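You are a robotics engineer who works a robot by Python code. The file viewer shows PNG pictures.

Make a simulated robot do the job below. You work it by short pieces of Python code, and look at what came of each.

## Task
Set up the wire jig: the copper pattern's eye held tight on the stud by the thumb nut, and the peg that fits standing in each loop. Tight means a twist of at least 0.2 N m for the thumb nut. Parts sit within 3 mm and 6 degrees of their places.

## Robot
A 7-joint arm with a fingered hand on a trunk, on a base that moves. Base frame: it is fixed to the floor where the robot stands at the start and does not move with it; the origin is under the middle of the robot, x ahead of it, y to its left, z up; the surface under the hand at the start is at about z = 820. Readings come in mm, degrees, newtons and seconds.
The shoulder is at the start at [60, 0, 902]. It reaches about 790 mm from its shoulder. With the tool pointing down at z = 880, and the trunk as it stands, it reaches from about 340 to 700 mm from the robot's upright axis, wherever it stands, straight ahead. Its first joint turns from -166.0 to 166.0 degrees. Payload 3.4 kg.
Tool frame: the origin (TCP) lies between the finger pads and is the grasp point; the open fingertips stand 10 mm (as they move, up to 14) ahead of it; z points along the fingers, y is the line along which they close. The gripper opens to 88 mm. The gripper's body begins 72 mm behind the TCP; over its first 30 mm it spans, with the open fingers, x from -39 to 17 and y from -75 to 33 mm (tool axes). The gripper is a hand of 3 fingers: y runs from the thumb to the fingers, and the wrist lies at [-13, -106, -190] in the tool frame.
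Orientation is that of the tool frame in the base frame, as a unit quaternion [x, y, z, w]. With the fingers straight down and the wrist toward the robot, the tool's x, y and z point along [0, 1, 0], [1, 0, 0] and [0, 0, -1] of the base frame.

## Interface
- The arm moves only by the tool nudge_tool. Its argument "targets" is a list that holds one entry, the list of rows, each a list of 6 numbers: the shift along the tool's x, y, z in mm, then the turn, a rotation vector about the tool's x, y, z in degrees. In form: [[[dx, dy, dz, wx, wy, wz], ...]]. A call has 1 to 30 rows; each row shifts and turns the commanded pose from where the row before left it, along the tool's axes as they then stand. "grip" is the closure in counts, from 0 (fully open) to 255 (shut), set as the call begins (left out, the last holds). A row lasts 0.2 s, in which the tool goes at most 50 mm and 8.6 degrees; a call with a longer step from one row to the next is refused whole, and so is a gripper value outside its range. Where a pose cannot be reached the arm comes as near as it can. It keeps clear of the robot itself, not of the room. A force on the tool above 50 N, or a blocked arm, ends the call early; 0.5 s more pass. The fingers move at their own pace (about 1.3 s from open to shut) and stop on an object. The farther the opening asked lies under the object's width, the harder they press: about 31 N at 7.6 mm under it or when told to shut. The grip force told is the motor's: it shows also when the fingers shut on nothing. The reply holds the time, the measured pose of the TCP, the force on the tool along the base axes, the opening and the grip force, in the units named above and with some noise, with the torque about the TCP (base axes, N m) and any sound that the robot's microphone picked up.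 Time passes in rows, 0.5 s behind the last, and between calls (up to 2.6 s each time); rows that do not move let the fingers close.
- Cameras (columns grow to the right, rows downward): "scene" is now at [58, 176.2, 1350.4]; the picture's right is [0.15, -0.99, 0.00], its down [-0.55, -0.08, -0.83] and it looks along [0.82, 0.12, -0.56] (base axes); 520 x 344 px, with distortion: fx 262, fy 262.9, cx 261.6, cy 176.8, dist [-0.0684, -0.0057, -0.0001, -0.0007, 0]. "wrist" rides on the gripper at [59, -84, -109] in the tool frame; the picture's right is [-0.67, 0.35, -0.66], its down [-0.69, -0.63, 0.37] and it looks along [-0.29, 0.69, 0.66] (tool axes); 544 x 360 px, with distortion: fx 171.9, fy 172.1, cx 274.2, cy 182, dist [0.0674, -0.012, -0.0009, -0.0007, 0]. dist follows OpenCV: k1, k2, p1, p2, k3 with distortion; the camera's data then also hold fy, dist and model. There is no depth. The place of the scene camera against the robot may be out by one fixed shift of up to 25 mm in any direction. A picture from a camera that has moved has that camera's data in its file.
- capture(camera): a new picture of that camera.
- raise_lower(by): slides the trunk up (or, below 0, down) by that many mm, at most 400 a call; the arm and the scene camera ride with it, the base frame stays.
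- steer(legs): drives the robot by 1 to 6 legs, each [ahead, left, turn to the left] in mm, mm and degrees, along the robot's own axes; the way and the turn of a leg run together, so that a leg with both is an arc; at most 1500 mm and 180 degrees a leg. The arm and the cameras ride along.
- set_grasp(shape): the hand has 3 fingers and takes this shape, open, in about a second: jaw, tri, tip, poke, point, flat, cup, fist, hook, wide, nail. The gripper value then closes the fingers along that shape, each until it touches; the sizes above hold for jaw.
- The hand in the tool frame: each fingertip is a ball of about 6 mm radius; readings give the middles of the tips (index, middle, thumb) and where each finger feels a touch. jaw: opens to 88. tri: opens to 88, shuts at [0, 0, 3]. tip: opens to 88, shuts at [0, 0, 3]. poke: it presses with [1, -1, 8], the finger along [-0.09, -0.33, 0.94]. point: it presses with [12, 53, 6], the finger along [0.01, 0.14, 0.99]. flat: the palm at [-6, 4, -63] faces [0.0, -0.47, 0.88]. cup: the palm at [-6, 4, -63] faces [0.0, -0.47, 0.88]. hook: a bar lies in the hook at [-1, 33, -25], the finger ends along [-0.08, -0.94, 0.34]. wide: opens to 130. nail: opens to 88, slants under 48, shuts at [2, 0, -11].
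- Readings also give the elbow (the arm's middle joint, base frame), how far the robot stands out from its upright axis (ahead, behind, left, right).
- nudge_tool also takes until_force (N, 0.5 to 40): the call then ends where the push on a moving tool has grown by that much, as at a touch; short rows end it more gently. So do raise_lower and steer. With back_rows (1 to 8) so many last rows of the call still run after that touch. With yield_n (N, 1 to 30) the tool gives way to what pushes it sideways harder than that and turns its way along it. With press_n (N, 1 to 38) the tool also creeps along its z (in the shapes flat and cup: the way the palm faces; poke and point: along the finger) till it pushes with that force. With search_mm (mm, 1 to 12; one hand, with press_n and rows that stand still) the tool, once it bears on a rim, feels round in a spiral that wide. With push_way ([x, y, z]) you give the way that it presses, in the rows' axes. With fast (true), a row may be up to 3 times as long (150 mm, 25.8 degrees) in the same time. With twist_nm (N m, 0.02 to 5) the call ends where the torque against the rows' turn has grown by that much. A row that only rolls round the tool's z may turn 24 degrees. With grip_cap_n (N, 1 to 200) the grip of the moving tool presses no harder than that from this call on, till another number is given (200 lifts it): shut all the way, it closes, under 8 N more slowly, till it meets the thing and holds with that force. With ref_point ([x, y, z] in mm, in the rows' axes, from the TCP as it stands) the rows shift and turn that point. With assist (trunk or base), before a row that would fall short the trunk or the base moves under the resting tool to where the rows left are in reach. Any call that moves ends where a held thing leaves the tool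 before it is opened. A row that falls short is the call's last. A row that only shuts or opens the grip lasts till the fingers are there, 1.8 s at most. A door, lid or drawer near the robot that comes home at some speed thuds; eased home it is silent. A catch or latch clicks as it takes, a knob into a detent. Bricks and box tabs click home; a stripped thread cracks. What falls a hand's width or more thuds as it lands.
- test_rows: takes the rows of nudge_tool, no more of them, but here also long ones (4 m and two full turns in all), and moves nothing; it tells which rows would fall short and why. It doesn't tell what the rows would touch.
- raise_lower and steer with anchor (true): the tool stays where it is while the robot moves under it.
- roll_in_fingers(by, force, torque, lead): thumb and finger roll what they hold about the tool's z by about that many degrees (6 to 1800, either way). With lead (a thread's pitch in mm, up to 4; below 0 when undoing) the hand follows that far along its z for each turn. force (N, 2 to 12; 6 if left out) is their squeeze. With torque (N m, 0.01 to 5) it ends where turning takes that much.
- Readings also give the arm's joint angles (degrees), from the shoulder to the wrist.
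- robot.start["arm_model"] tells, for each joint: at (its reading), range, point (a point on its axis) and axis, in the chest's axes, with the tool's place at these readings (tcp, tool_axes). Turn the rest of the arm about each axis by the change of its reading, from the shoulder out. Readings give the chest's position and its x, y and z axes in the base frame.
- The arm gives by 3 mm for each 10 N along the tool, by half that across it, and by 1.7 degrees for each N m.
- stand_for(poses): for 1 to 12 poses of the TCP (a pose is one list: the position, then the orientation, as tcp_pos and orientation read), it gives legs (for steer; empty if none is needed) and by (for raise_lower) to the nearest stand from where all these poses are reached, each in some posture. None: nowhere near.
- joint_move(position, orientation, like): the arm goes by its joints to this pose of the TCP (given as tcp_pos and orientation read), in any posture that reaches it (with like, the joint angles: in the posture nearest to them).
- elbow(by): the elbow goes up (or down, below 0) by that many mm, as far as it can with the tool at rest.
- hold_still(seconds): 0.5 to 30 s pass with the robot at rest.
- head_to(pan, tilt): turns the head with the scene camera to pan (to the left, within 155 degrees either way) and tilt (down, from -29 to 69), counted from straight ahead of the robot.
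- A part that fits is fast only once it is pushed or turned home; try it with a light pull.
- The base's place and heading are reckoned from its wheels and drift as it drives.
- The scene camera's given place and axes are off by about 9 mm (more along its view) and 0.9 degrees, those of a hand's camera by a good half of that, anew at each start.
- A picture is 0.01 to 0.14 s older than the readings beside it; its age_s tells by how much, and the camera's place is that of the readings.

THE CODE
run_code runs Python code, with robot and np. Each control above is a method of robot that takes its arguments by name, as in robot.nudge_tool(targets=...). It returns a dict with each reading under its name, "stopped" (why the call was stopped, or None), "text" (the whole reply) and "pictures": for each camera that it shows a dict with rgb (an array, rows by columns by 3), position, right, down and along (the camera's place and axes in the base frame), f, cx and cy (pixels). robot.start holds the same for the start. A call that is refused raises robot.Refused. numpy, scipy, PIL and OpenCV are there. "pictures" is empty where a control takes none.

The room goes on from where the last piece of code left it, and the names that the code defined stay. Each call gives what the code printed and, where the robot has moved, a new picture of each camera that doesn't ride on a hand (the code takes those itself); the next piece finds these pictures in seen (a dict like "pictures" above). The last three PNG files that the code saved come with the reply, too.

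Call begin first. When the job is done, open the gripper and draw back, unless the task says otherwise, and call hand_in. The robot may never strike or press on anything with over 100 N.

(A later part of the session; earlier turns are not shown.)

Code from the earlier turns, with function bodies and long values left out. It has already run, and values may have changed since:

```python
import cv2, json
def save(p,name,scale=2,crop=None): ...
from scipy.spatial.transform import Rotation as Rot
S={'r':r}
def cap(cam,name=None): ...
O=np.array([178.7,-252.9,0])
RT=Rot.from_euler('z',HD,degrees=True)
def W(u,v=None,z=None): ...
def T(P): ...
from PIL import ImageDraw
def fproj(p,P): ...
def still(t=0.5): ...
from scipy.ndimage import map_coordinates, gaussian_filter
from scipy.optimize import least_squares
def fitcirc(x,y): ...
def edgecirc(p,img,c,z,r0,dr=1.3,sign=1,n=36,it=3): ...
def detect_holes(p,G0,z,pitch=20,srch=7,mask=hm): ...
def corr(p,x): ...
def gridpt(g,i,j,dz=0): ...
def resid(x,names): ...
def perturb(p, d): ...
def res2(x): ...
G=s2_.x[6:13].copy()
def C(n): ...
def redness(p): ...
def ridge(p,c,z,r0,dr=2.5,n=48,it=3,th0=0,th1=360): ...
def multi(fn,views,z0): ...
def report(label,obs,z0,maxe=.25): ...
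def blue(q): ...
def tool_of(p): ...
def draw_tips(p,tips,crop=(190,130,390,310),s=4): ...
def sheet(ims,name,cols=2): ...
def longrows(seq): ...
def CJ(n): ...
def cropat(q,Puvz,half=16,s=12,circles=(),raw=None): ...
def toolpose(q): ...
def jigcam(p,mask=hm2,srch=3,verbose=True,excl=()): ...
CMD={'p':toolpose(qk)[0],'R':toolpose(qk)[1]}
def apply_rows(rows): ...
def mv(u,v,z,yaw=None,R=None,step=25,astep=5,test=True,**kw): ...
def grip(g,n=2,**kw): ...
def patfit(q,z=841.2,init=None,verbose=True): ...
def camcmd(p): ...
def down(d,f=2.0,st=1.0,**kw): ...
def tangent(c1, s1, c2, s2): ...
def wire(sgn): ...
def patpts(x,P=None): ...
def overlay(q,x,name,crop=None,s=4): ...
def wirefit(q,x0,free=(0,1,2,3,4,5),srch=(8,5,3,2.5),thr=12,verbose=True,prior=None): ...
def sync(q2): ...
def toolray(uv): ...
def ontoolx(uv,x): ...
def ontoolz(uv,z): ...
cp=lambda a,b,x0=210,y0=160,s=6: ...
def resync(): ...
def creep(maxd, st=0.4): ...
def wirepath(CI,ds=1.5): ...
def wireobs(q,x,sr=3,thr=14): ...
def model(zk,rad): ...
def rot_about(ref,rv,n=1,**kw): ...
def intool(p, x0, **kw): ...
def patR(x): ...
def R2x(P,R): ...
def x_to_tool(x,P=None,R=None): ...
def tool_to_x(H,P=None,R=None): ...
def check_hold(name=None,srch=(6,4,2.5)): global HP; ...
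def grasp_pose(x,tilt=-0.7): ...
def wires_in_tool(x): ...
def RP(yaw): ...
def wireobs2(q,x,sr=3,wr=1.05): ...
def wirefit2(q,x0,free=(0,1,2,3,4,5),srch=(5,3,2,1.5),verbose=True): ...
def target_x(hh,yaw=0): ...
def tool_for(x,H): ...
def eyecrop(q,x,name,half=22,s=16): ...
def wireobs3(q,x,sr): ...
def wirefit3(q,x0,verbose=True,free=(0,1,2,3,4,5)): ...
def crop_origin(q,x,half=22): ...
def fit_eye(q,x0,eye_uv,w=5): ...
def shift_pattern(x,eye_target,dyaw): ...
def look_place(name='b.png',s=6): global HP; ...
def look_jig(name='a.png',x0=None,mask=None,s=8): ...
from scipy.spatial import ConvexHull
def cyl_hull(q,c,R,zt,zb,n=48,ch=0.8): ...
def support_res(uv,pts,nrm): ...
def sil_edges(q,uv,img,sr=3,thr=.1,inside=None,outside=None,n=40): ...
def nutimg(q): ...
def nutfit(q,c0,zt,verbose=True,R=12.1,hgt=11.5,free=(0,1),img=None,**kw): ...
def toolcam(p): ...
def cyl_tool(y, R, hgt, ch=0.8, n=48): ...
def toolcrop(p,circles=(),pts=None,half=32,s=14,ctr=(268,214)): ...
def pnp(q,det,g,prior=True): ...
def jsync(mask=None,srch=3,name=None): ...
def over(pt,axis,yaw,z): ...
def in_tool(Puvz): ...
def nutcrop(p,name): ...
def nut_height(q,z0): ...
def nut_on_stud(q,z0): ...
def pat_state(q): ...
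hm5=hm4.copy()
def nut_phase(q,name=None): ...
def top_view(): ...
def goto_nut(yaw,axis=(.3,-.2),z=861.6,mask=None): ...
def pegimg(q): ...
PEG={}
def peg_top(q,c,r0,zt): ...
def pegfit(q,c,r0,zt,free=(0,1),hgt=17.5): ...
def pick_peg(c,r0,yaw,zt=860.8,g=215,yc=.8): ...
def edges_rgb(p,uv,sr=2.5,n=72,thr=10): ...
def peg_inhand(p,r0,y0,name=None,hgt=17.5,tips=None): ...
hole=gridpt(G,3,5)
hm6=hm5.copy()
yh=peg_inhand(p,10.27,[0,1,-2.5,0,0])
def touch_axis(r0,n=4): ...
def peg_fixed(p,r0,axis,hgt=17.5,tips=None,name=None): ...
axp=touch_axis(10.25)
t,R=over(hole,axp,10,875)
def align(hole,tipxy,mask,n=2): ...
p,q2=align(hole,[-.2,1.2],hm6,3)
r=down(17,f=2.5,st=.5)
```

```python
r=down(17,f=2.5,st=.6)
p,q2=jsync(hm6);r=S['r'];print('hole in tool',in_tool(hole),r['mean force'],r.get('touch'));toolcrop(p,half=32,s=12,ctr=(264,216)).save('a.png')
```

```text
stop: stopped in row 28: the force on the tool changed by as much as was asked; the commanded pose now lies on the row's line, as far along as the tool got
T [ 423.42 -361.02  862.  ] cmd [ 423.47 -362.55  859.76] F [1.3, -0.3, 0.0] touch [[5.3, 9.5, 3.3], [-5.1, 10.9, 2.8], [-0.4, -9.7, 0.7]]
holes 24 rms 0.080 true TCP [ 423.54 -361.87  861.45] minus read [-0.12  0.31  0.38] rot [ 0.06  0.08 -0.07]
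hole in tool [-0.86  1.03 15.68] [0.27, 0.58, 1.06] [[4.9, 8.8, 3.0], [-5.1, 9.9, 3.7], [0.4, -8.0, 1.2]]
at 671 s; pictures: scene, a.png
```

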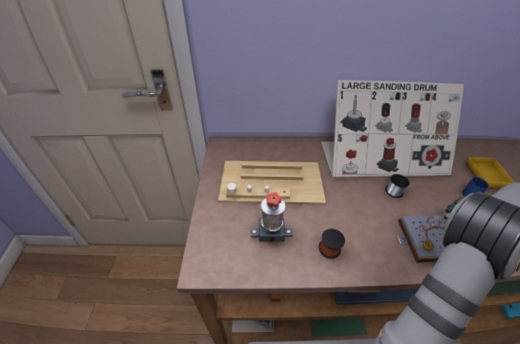

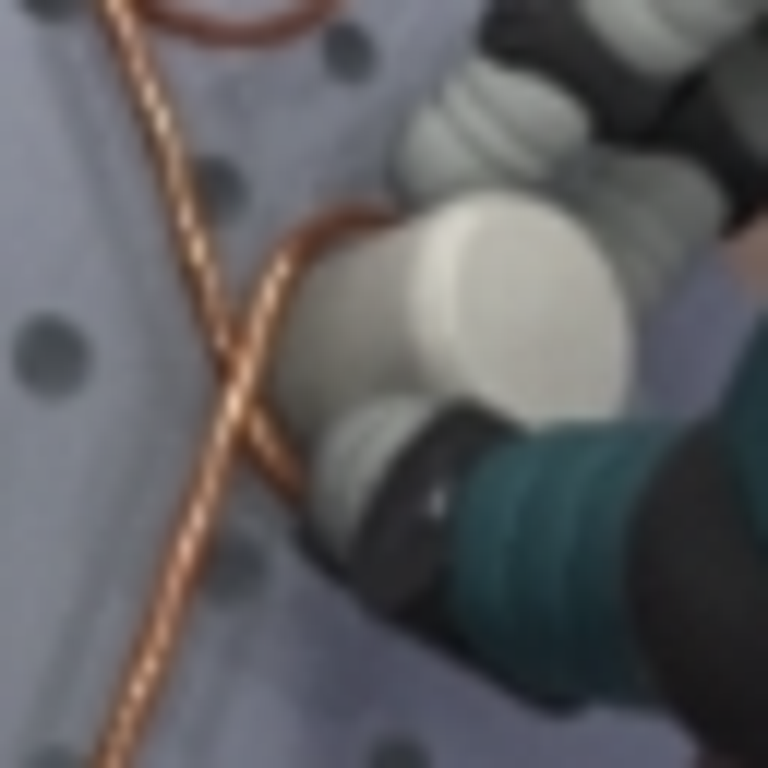

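```python
def seat_release(g=150):
    r=down(1.8,f=3.5,st=.3);r=still();print(r['mean force'],r.get('touch'))
    p,q2=jsync(hm6)
    r=grip(g,4);print(r['grip_width'],r.get('touch'))
    t=T(CMD['p']);mv(t[0],t[1],t[2]+10,step=3,test=False);mv(t[0],t[1],900,step=8)
    return jsync(hm6)
p,q2=seat_release()
def peg_seated(q,hole,r0,name=None,h0=19):
    z=hole[2]+h0
    for sr in [3,2]:
        pts,nr,ok=edges_rgb(q,fproj(q,O+RT.apply(np.array([[hole[0]+(r0-.6)*np.cos(a),hole[1]+(r0-.6)*np.sin(a),z] for a in np.linspace(0,2*np.pi,48,endpoint=False)]))),sr)
        up=fproj(q,W(hole[0],hole[1],z+1))[0]-fproj(q,W(hole[0],hole[1],z))[0];ok&=(nr@up)>-.1*np.linalg.norm(up)
        z=least_squares(lambda y:support_res(cyl_hull(q,hole[:2],r0,y[0],hole[2]),pts[ok],nr[ok]),[z],loss='cauchy',f_scale=.3).x[0]
    print('peg top over plate %.2f'%(z-hole[2]),ok.sum())
    if name: cropat(q,[*hole[:2],855],half=28,s=14,circles=[(*hole[:2],z-.8,r0),(*hole,r0,(0,255,0))]).save(name)
    return z
peg_seated(q2,hole,10.25,'a.png');save(p,'b.png',2.5)
```

```text
T [ 423.64 -360.96  861.8 ] cmd [ 423.53 -361.87  859.65] F [0.4, 0.4, 3.8] touch [[4.7, 10.2, 2.8], [-4.8, 10.3, 2.6], [0.1, -9.3, 1.2]]
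[-0.39, 0.2, 2.55] [[4.6, 10.1, 3.4], [-5.3, 9.9, 3.6], [0.5, -9.0, 2.2]]
holes 25 rms 0.057 true TCP [ 423.39 -361.68  860.9 ] minus read [-0.11 -0.15 -0.77] rot [ 0.05 -0.01 -0.01]
35.0 None
holes 23 rms 0.072 true TCP [ 423.6  -362.23  898.1 ] minus read [-0.23 -0.09  1.14] rot [ 0.09 -0.02 -0.01]
peg top over plate 18.80 38
at 680 s; pictures: scene, a.png, b.png
```

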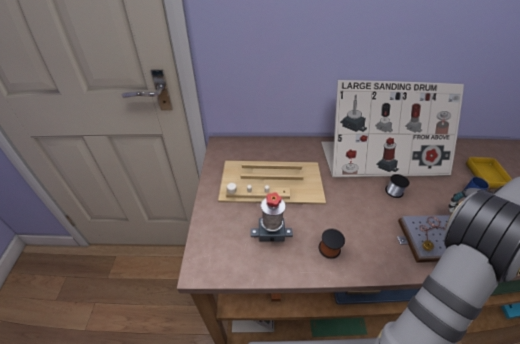

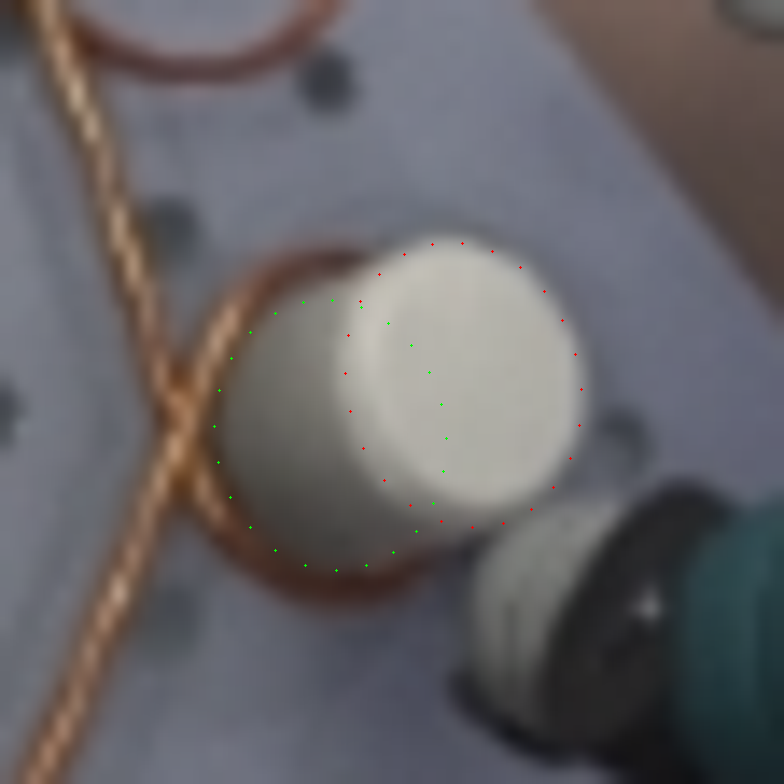

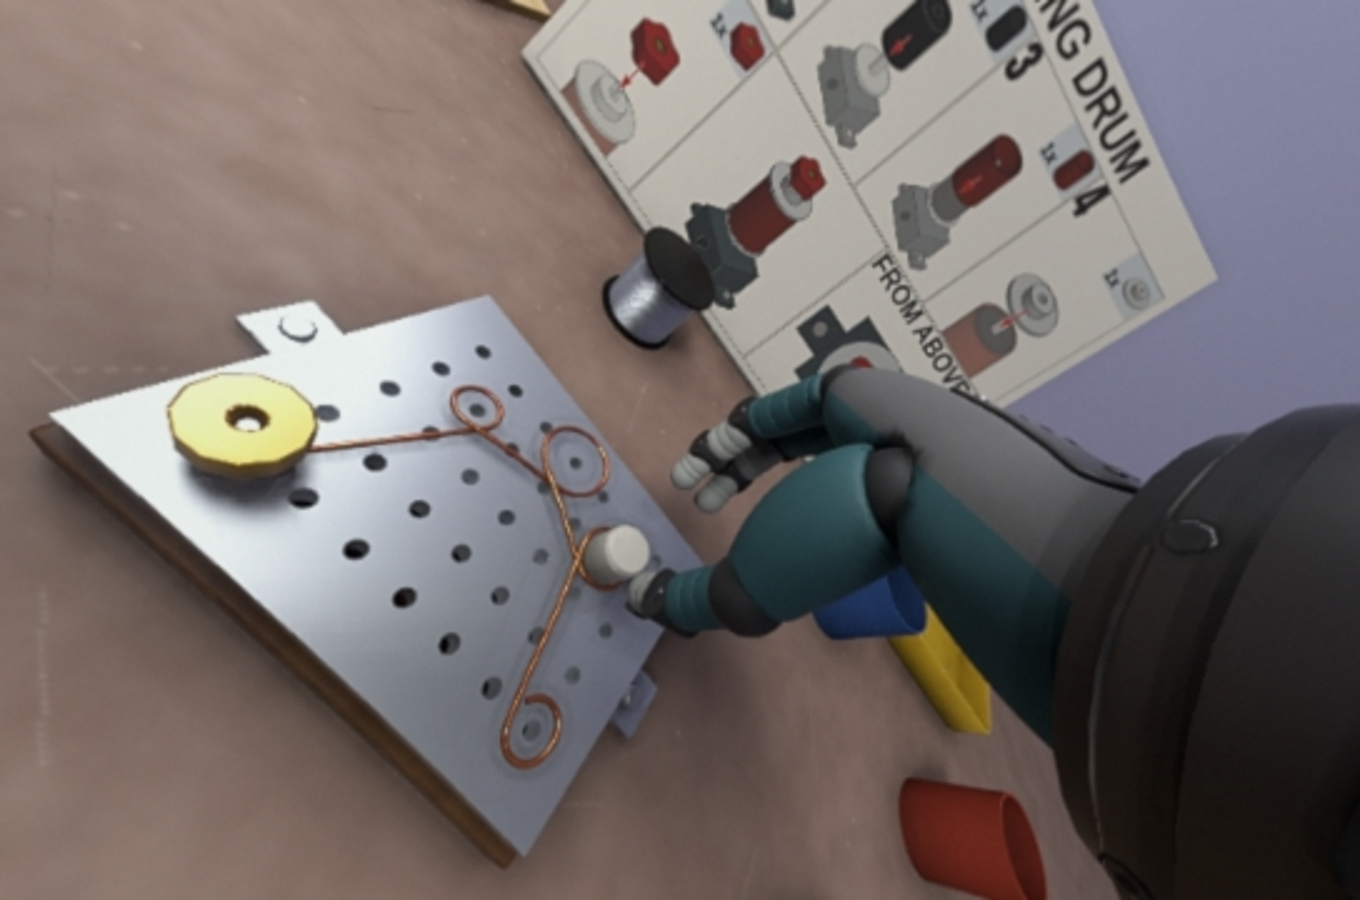

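```python
def to_peg(lab,r0,yaw,gopen):
    c=PEG[lab][:2]
    t=T(CMD['p']);mv(t[0],t[1],990,step=20);grip(gopen,2)
    mv(540,-60,995,5,step=28);mv(c[0]+10,c[1],995,yaw,step=28);mv(c[0],c[1],905,yaw,step=14)
    p=resync();y=pegfit(camcmd(p),c,r0,861)
    mv(y[0],y[1],877,yaw,step=8);r=still();p=cap('wrist');print(T(r['tcp_pos']),T(toolpose(C(p))[0]),r['fingertips']);y=pegfit(camcmd(p),y[:2],r0,861)
    cropat(camcmd(p),[*y[:2],861],half=50,s=8,circles=[(*y,r0)]).save('b.png');return y
y=to_peg('p1',13.65,-8,120)
```

```text
peg [568.96 241.61 861.  ] 54 med 0.10
[567.88 241.47 877.5 ] [568.79 240.02 877.14] [[7.8, 29.2, 3.5], [-6.6, 28.5, 2.7], [0.0, -30.3, 3.0]]
peg [568.8  242.22 861.  ] 51 med 0.11
at 693 s; pictures: scene, b.png
```

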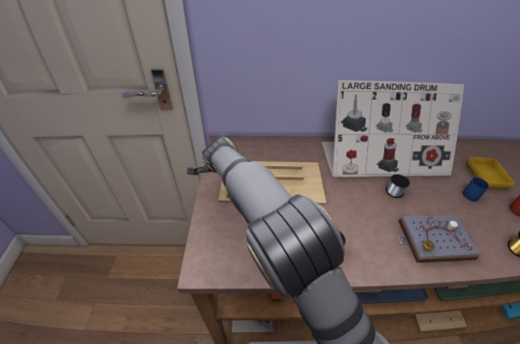

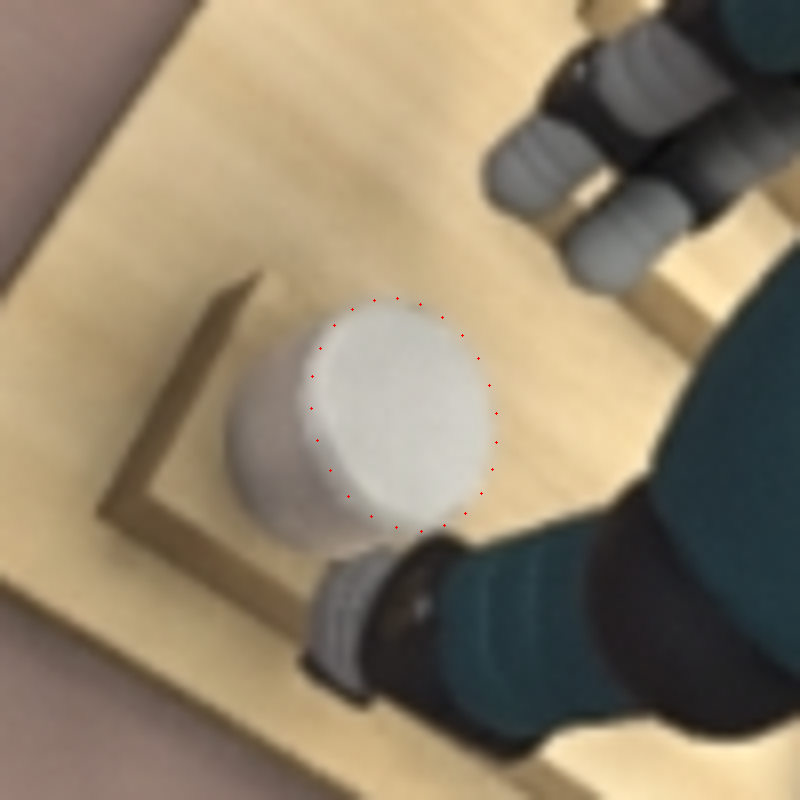

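```python
r=pick_peg(y[:2],13.65,-8,g=198,yc=.6)
def extract():
    t=T(CMD['p']);ims=[]
    for dz in [4,22]:
        r=mv(t[0],t[1],t[2]+dz,step=2,test=False);print(dz,r['force'],r['grip_width'],r['gripper_force'],r.get('touch'))
        ims.append(toolcrop(cap('wrist'),half=36,s=8,ctr=(262,218)))
    sheet(ims,'b.png')
extract()
```

```text
T [567.77 241.91 857.8 ] cmd [568.2  242.31 858.1 ] F [0.0, 0.1, 0.6] touch None
peg [568.48 242.43 860.8 ] 42 med 0.12
top in tool [ 0.16  0.26 -2.7 ] None
21.9 6.2 [[6.1, 13.5, 3.6], [-5.0, 12.7, 2.7], [-0.1, -13.0, 2.1]] [[7.9, 16.9, 4.4], [-6.8, 17.3, 3.6], [0.3, -18.1, 1.7]] [-0.16, -0.07, -0.12]
4 [0.5, 1.0, -0.8] 21.9 6.0 [[5.8, 12.6, 4.0], [-5.7, 13.2, 3.3], [-0.3, -13.7, 1.3]]
22 [0.2, 0.3, 0.2] 21.9 5.7 [[6.6, 12.9, 2.8], [-5.1, 12.7, 3.2], [-0.8, -13.2, 2.9]]
at 703 s; pictures: scene, a.png, b.png
```

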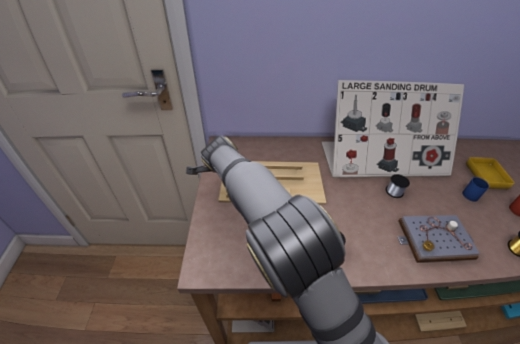

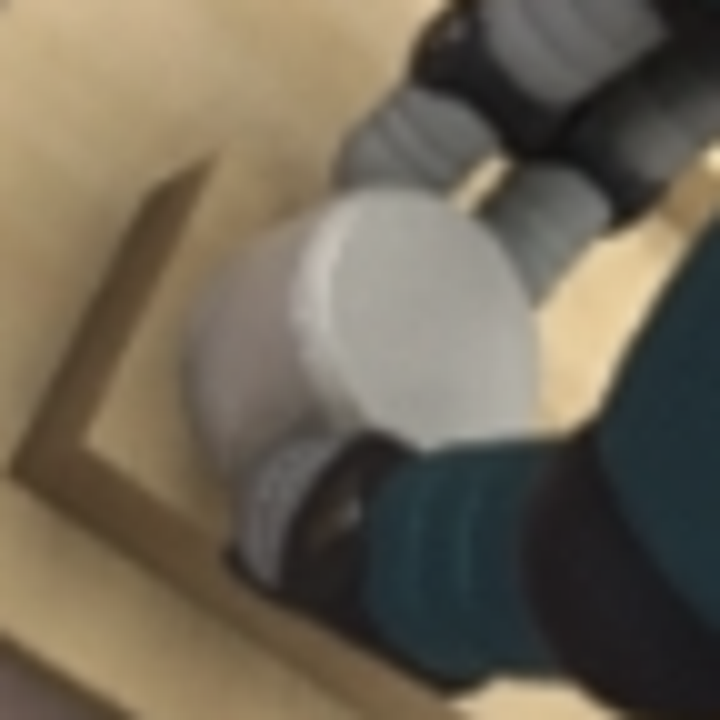

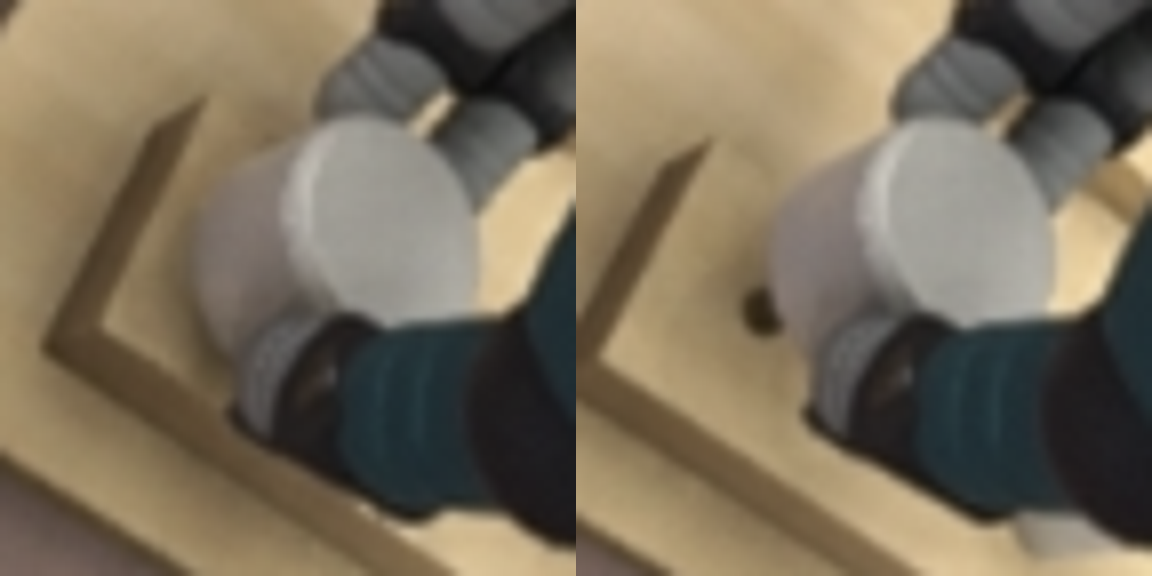

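```python
def carry_to(hole,r0,yaw):
    t=T(CMD['p']);mv(t[0],t[1],985,step=12);mv(560,0,985,5,step=18,astep=3);r=mv(hole[0]+20,hole[1]+60,935,yaw,step=18,astep=3);print(r['grip_width'],r.get('touch'))
    t,R=over(hole,[0,.8],yaw,895);mv(*t,R=R,step=12)
    p,q2=jsync(hm7,srch=5);axp=touch_axis(r0)
    t,R=over(hole,axp,yaw,876);mv(*t,R=R,step=4);p,q2=jsync(hm7);w,tip=peg_fixed(p,r0,axp,hgt=19,name='a.png');print('hole in tool',in_tool(hole));save(p,'b.png',2.5)
    return axp,tip
hm7=hm6.copy();cv2.circle(hm7,(262,214),26,1,-1)
hole=gridpt(G,4,3);axp,tip=carry_to(hole,13.6,10)
```

```text
22.2 [[6.5, 11.7, 3.1], [-5.7, 12.3, 3.3], [-0.2, -13.7, 2.3]]
holes 22 rms 0.090 true TCP [ 443.99 -322.69  896.61] minus read [-1.67  0.38  0.02] rot [-0.06 -0.07 -0.01]
touch axis [0.07 0.37] [[5.825, 12.649999999999999, 2.9749999999999996], [-5.3500000000000005, 13.225000000000001, 2.9000000000000004], [-0.09999999999999998, -13.55, 2.925]]
holes 20 rms 0.076 true TCP [ 443.82 -322.83  876.73] minus read [-0.72  1.01  1.29] rot [ 0.08 -0.05  0.02]
axis,top z,tilt,r,h [-0.85  0.07 -2.91 -4.85 -0.63 13.76 18.65] pin tip [-1.1   2.02 25.65] 52
hole in tool [ 0.27  0.75 30.98]
at 720 s; pictures: scene, a.png, b.png
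```

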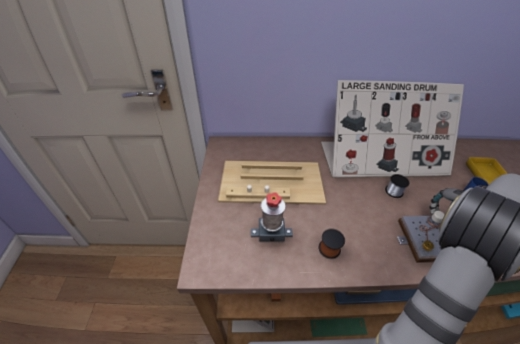

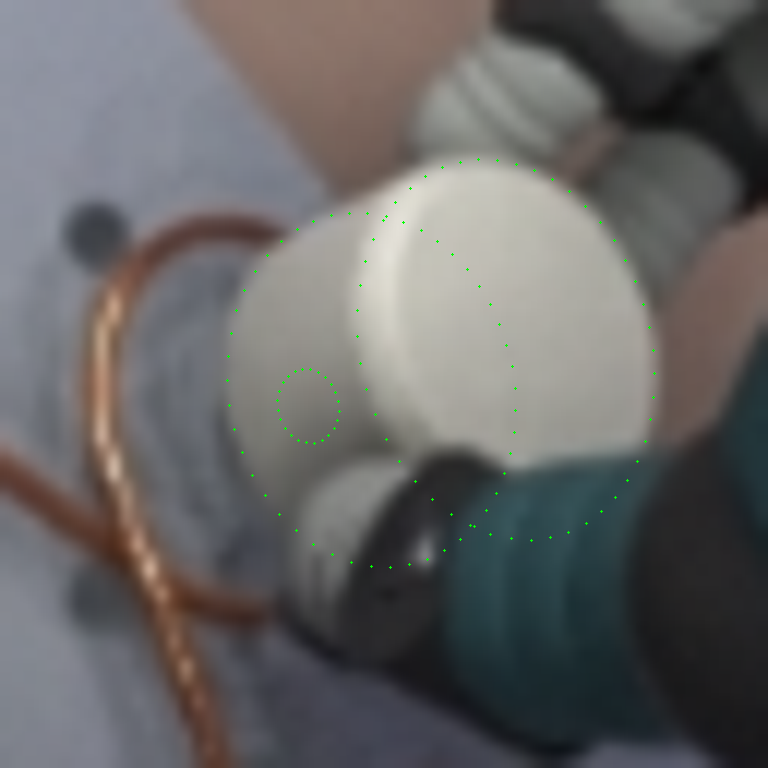

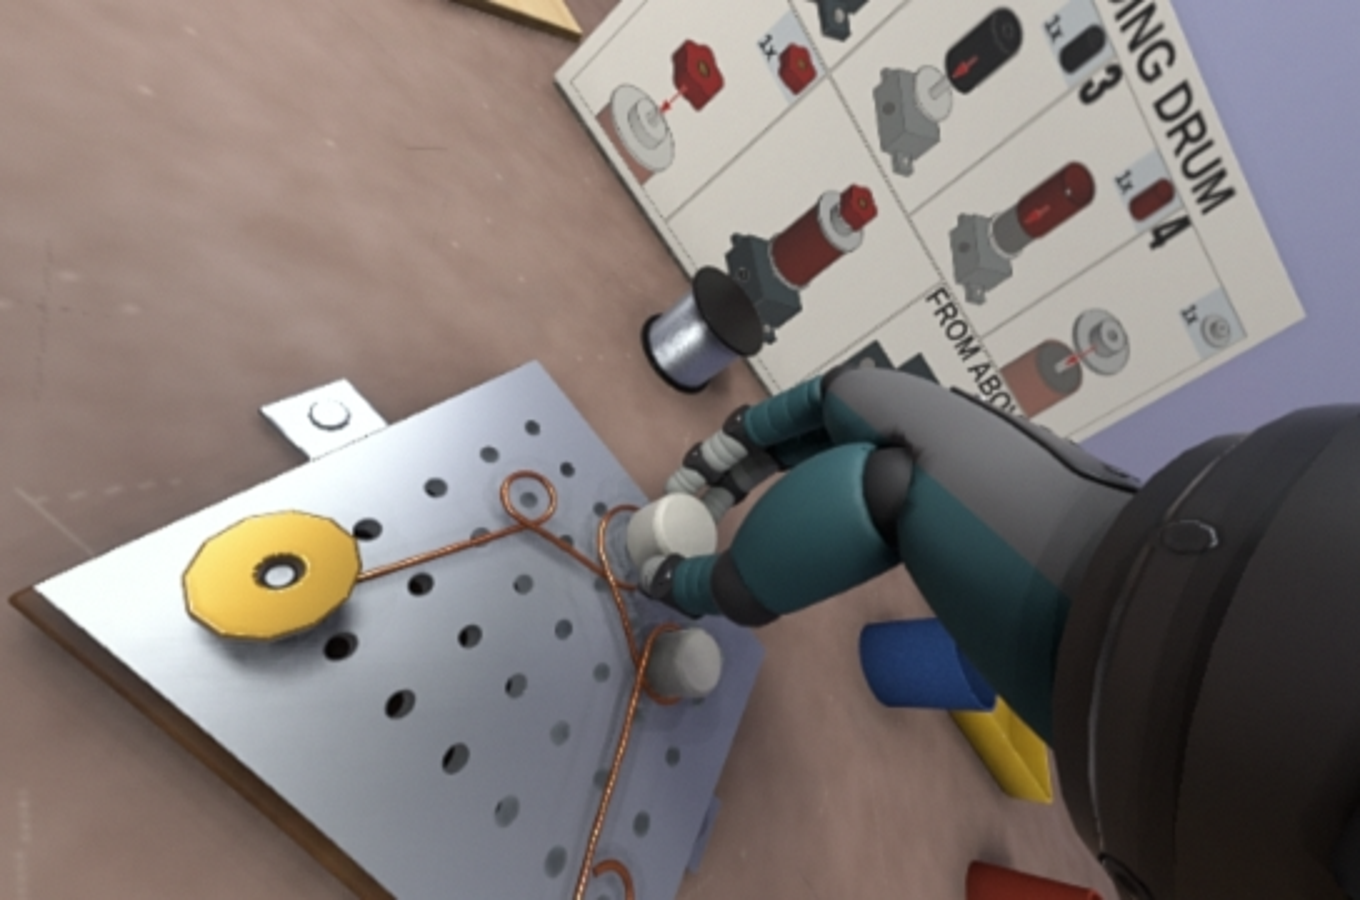

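```python
p,q2=align(hole,[-.3,.7],hm7,3)
r=down(17.4,f=2.5,st=.6)
p,q2=jsync(hm7);r=S['r'];print('hole in tool',in_tool(hole),r['mean force'],r.get('touch'));toolcrop(p,half=32,s=12,ctr=(264,216)).save('a.png')
```

```text
holes 19 rms 0.069 true TCP [ 443.84 -322.88  876.76] minus read [-0.69  1.07  1.21] rot [0.09 0.02 0.  ]
hole in tool [ 0.32  0.78 31.01]
holes 19 rms 0.069 true TCP [ 443.84 -322.86  876.79] minus read [-0.69  1.1   1.23] rot [0.06 0.01 0.01]
hole in tool [ 0.31  0.78 31.04]
holes 20 rms 0.070 true TCP [ 443.58 -321.88  876.44] minus read [-1.14  0.45 -0.39] rot [ 0.04 -0.07  0.07]
hole in tool [-0.71  0.84 30.69]
stop: stopped in row 28: the force on the tool changed by as much as was asked; the commanded pose now lies on the row's line, as far along as the tool got
T [ 444.14 -321.01  862.5 ] cmd [ 443.77 -322.28  860.84] F [0.1, 1.5, 1.1] touch [[6.3, 12.7, 3.3], [-5.2, 12.9, 3.0], [-1.0, -13.2, 2.1]]
holes 20 rms 0.064 true TCP [ 443.72 -321.85  861.74] minus read [-1.04  1.19  0.59] rot [ 0.17 -0.08  0.07]
hole in tool [-0.74  0.68 15.99] [-0.06, 0.79, 1.29] [[5.8, 13.2, 2.3], [-6.3, 13.9, 2.4], [-1.7, -13.8, 2.3]]
at 729 s; pictures: scene, a.png
```

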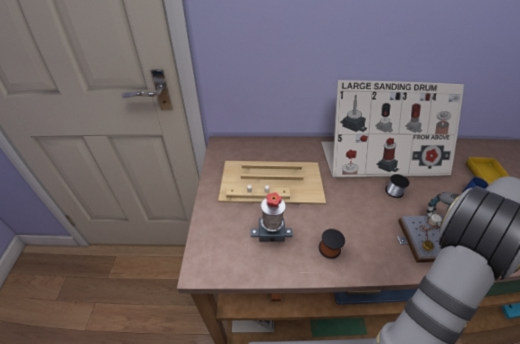

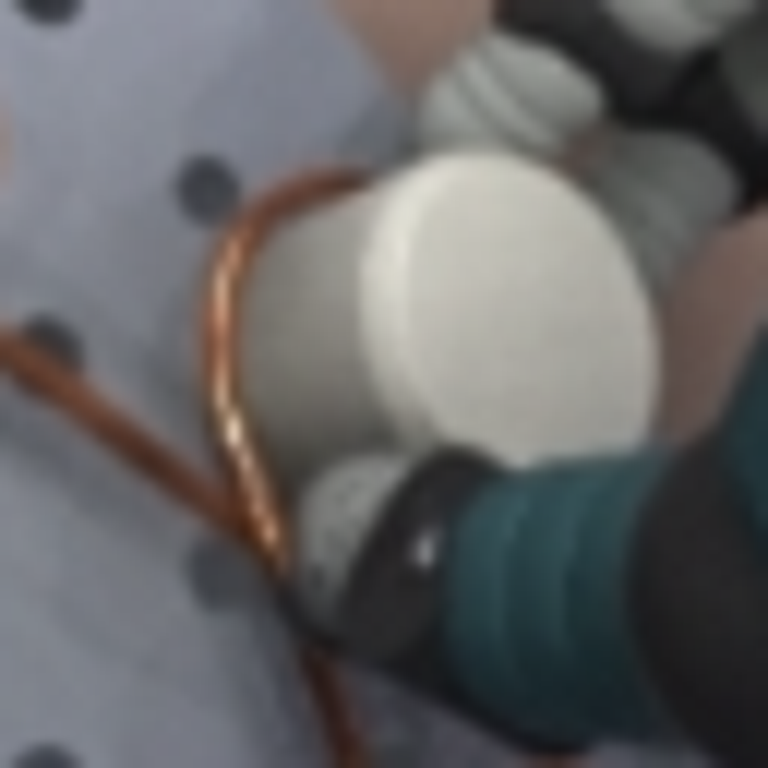

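```python
def seat_release(g=150,d=1.2):
    r=down(d,f=3.5,st=.3);r=still();print(r['mean force'],r.get('touch'))
    p,q2=jsync(hm7)
    r=grip(g,4);print(r['grip_width'],r.get('touch'))
    t=T(CMD['p']);mv(t[0],t[1],t[2]+10,step=3,test=False);mv(t[0],t[1],903,step=8)
    return jsync(hm6)
p,q2=seat_release(140);peg_seated(q2,hole,13.6,'a.png');pat_state(q2)
y=to_peg('p2',6.65,-20,160)
```

```text
T [ 444.32 -321.15  862.3 ] cmd [ 443.72 -321.85  860.54] F [-0.8, 1.7, 1.7] touch [[5.6, 13.4, 3.3], [-5.6, 12.8, 3.4], [-0.8, -12.8, 2.0]]
[-0.69, 1.69, 2.72] [[5.7, 12.8, 3.3], [-5.5, 12.1, 3.3], [-1.3, -12.9, 2.3]]
holes 20 rms 0.062 true TCP [ 443.77 -321.88  861.45] minus read [-1.04  1.2   0.65] rot [ 0.15 -0.09  0.07]
38.3 None
holes 22 rms 0.061 true TCP [ 444.01 -321.48  901.29] minus read [-1.65  0.24  0.13] rot [-0.03 -0.06 -0.04]
peg top over plate 19.22 30
pattern yaw 0.17 [[-0.46, 0.25], [-0.4, 0.43], [-0.28, 0.49], [-0.16, 0.43]]
peg [566.42 188.77 861.  ] 46 med 0.18
[566.16 189.73 878.4 ] [566.09 188.77 878.23] [[6.9, 23.0, 3.9], [-8.1, 23.5, 3.5], [-0.2, -23.3, 3.1]]
peg [566.66 189.36 861.  ] 52 med 0.13
at 748 s; pictures: scene, a.png, b.png
```

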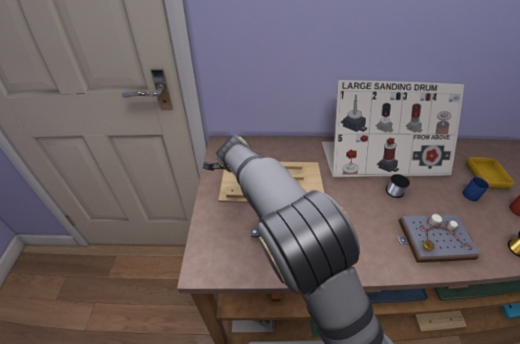

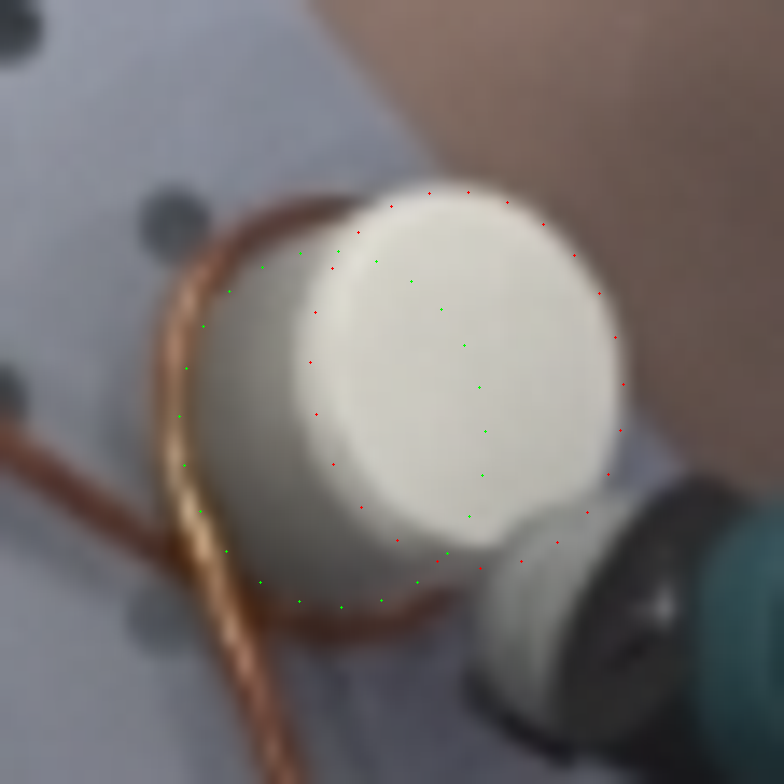

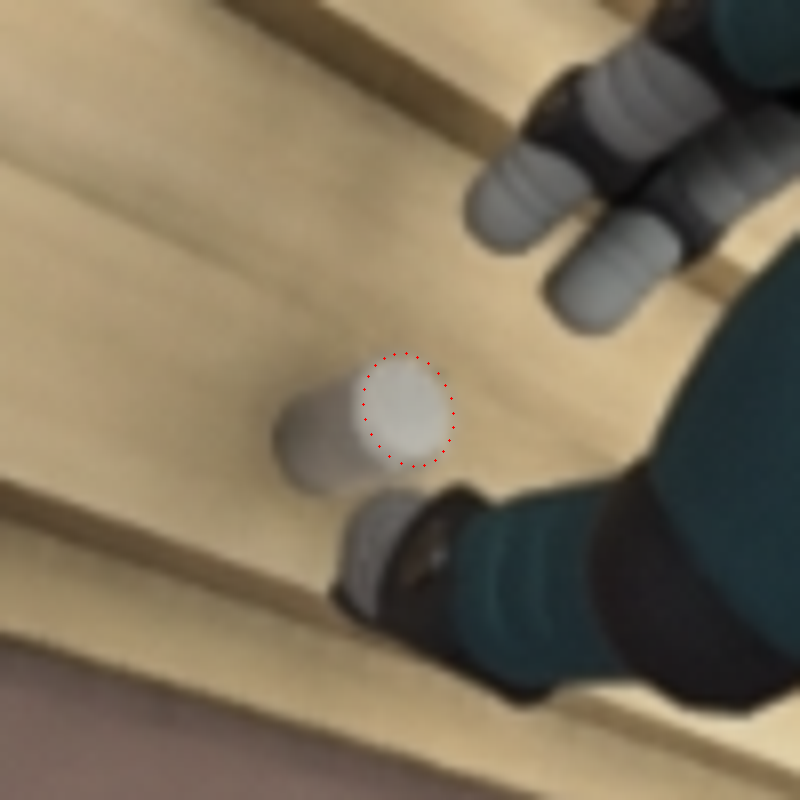

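```python
r=pick_peg(y[:2],6.65,-20,zt=860.2,g=240,yc=1.4)
extract()
```

```text
T [564.52 190.69 858.3 ] cmd [565.34 189.83 857.5 ] F [0.1, -0.8, -0.9] touch None
peg [567.  188.4 860.2] 41 med 0.28
top in tool [-0.78  2.05 -2.7 ] None
8.2 5.6 [[4.0, 6.2, 2.6], [-4.3, 7.3, 2.8], [-0.4, -4.3, 2.5]] [[7.6, 9.0, 3.0], [-7.9, 11.6, 3.0], [0.0, -10.0, 2.3]] [0.44, -0.09, -0.41]
4 [-0.1, -0.9, -0.9] 8.2 5.5 [[4.9, 5.0, 2.6], [-4.8, 6.5, 3.0], [-0.9, -6.1, 3.3]]
22 [-0.5, -0.8, -0.7] 9.0 4.7 [[4.1, 5.3, 2.8], [-4.9, 7.0, 3.7], [-1.2, -4.1, 2.7]]
at 759 s; pictures: scene, a.png, b.png
```

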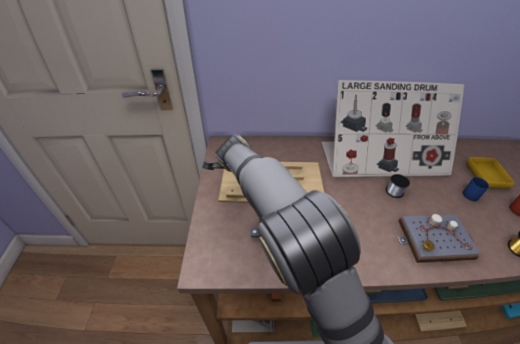

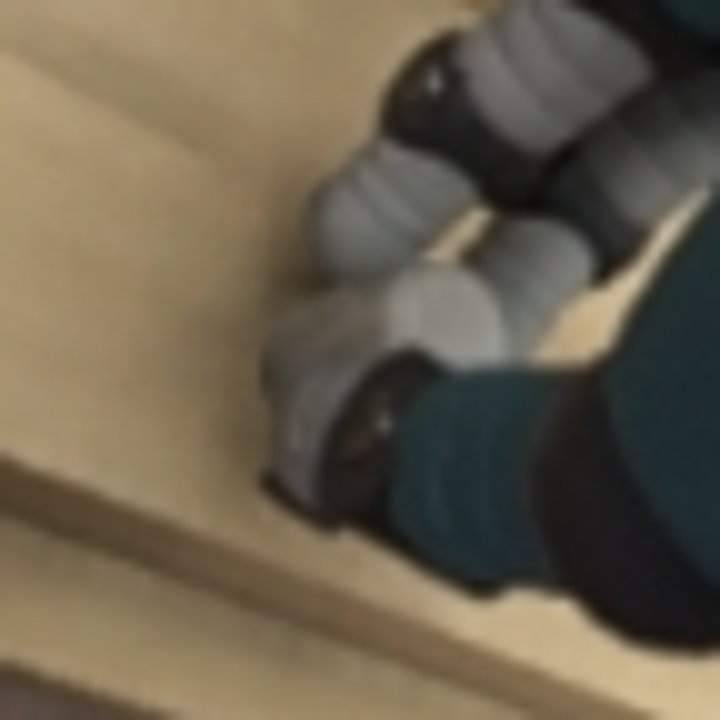

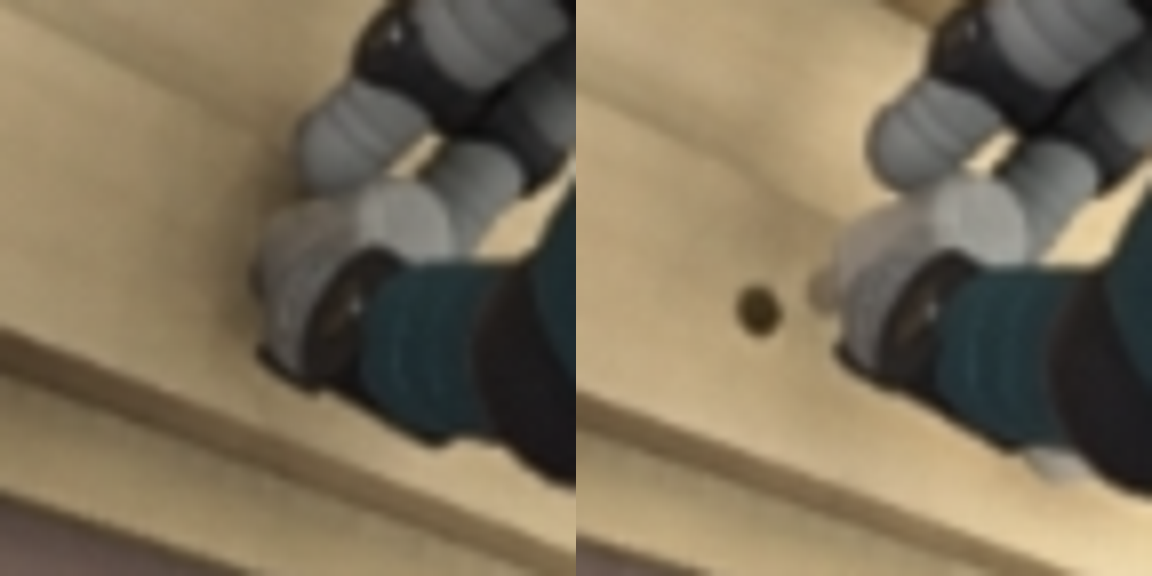

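```python
hm7=hm6.copy()
hole=gridpt(G,3,1);axp,tip=carry_to(hole,6.65,10)
```

```text
9.5 [[3.9, 6.1, 2.7], [-4.6, 8.0, 2.7], [-0.2, -5.7, 1.6]]
holes 18 rms 0.061 true TCP [ 423.24 -281.96  895.96] minus read [-1.03  0.88  0.27] rot [ 0.1  -0.07  0.08]
touch axis [-0.44  1.79] [[4.125, 5.825, 2.95], [-5.324999999999999, 7.275, 2.825], [-0.275, -4.975, 2.05]]
holes 14 rms 0.066 true TCP [ 422.11 -282.75  876.07] minus read [ 0.74  0.11 -0.84] rot [-0.   -0.06  0.03]
axis,top z,tilt,r,h [-1.06  1.54 -4.7  -1.64  0.15  6.62 20.32] pin tip [-1.    2.2  25.61] 44
hole in tool [-0.19  2.42 30.25]
at 774 s; pictures: scene, a.png, b.png
```

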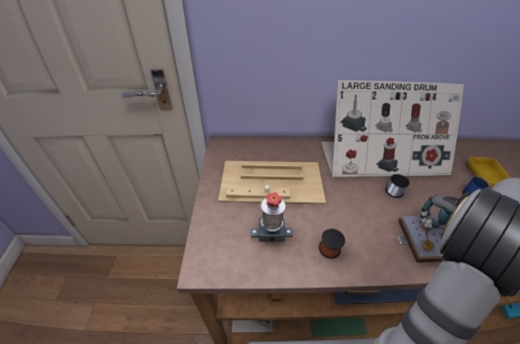

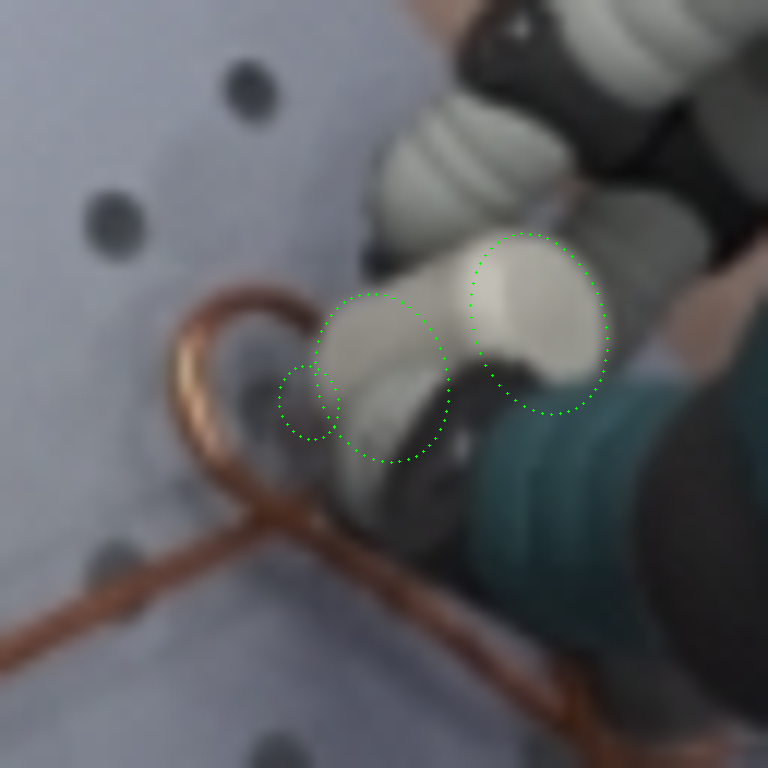

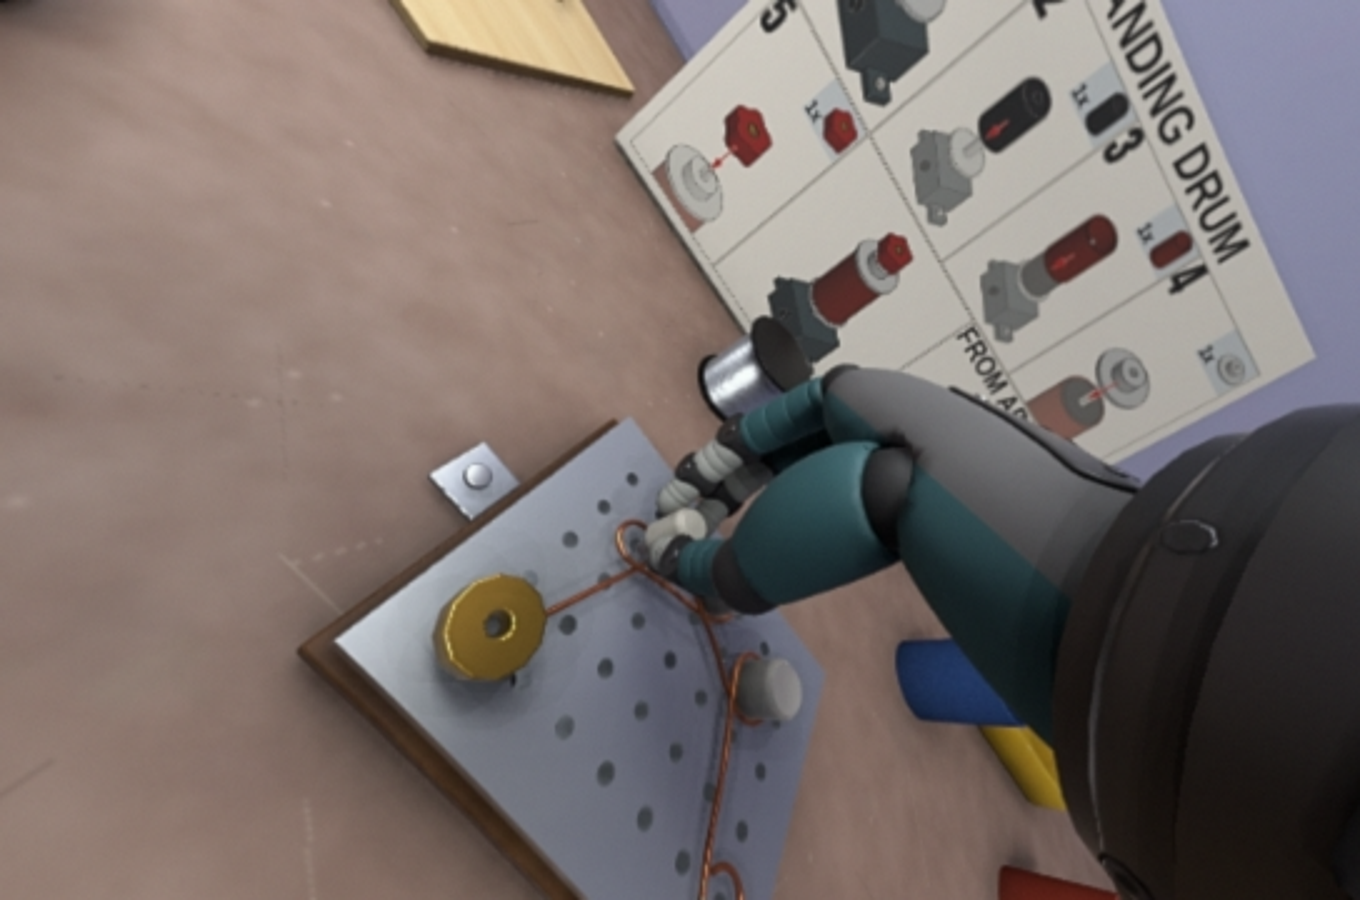

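```python
print(PEG)
print(hole, in_tool(hole))
```

```text
{'p4': array([564.74,  85.4 ,  10.27, 861.08, 846.89]), 'p3': array([566.3 , 136.93,   6.6 , 862.03, 844.92]), 'p2': array([568.11, 189.26,   6.62, 861.13, 842.97]), 'p1': array([569.64, 241.32,  13.72, 861.31, 842.65])}
[ 424.37 -282.53  845.81] [-0.19  2.42 30.25]
at 774 s; pictures: none, as the robot has not moved
```

```python
p,q2=align(hole,[-.7,1.9],hm7,3)
r=down(17,f=2.5,st=.6)
p,q2=jsync(hm7);print('hole in tool',in_tool(hole),T(CMD['p']));print(still()['mean force'])
toolcrop(p,half=40,s=10).save('a.png')
```

```text
holes 12 rms 0.050 true TCP [ 422.12 -282.77  876.12] minus read [ 0.75  0.09 -0.8 ] rot [-0.01 -0.02 -0.02]
hole in tool [-0.17  2.44 30.29]
holes 14 rms 0.055 true TCP [ 422.13 -282.77  876.06] minus read [ 0.75  0.09 -0.85] rot [-0.02 -0.09  0.01]
hole in tool [-0.16  2.39 30.24]
holes 14 rms 0.057 true TCP [ 422.92 -281.73  875.86] minus read [-0.49  0.88  0.81] rot [ 0.12  0.17 -0.06]
hole in tool [-1.09  1.53 30.04]
stop: stopped in row 13: the force on the tool changed by as much as was asked; the commanded pose now lies on the row's line, as far along as the tool got
T [ 422.87 -282.96  871.3 ] cmd [ 422.57 -282.18  869.42] F [-0.1, 0.0, 2.1] touch [[4.0, 6.0, 2.3], [-4.4, 6.8, 2.4], [0.4, -6.6, 2.5]]
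holes 13 rms 0.059 true TCP [ 422.35 -281.81  870.96] minus read [ 0.41  1.02 -0.63] rot [0.15 0.09 0.02]
hole in tool [-1.1   2.03 25.13] [ 422.35 -281.81  870.96]
[0.23, -0.1, 1.35]
at 780 s; pictures: scene, a.png
```

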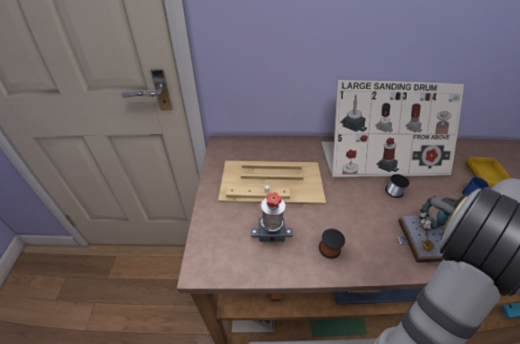

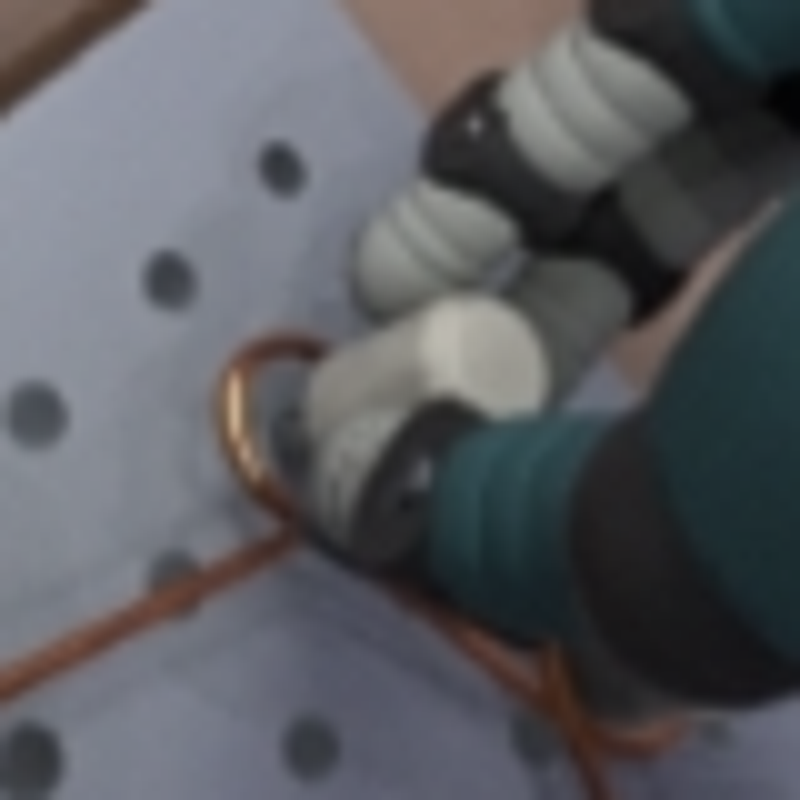

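```python
t=T(CMD['p']);mv(t[0],t[1],t[2]+2,step=1,test=False)
p,q2=jsync(hm7);print('hole in tool',in_tool(hole));axp=touch_axis(6.65,6);w,tip=peg_fixed(p,6.65,axp,hgt=19,name='a.png')
toolcrop(p,half=24,s=18,ctr=(262,216)).save('b.png');print(S['r']['fingertips'],S['r']['grip_width'])
```

```text
holes 14 rms 0.059 true TCP [ 423.12 -281.79  872.76] minus read [-0.53  0.18 -0.46] rot [ 0.1   0.03 -0.01]
hole in tool [-0.93  1.3  26.94]
touch axis [-0.37  1.18] [[3.8666666666666667, 6.116666666666667, 2.9666666666666663], [-4.8999999999999995, 6.966666666666666, 3.0833333333333335], [-0.21666666666666667, -5.8999999999999995, 1.8166666666666667]]
axis,top z,tilt,r,h [-0.95  0.95 -4.71 -1.07 -1.21  6.76 19.85] pin tip [-1.42  1.37 25.13] 42
[[6.8, 9.5, 2.9], [-7.0, 9.5, 3.4], [-0.2, -11.4, 2.1]] 9.3
at 785 s; pictures: scene, a.png, b.png
```

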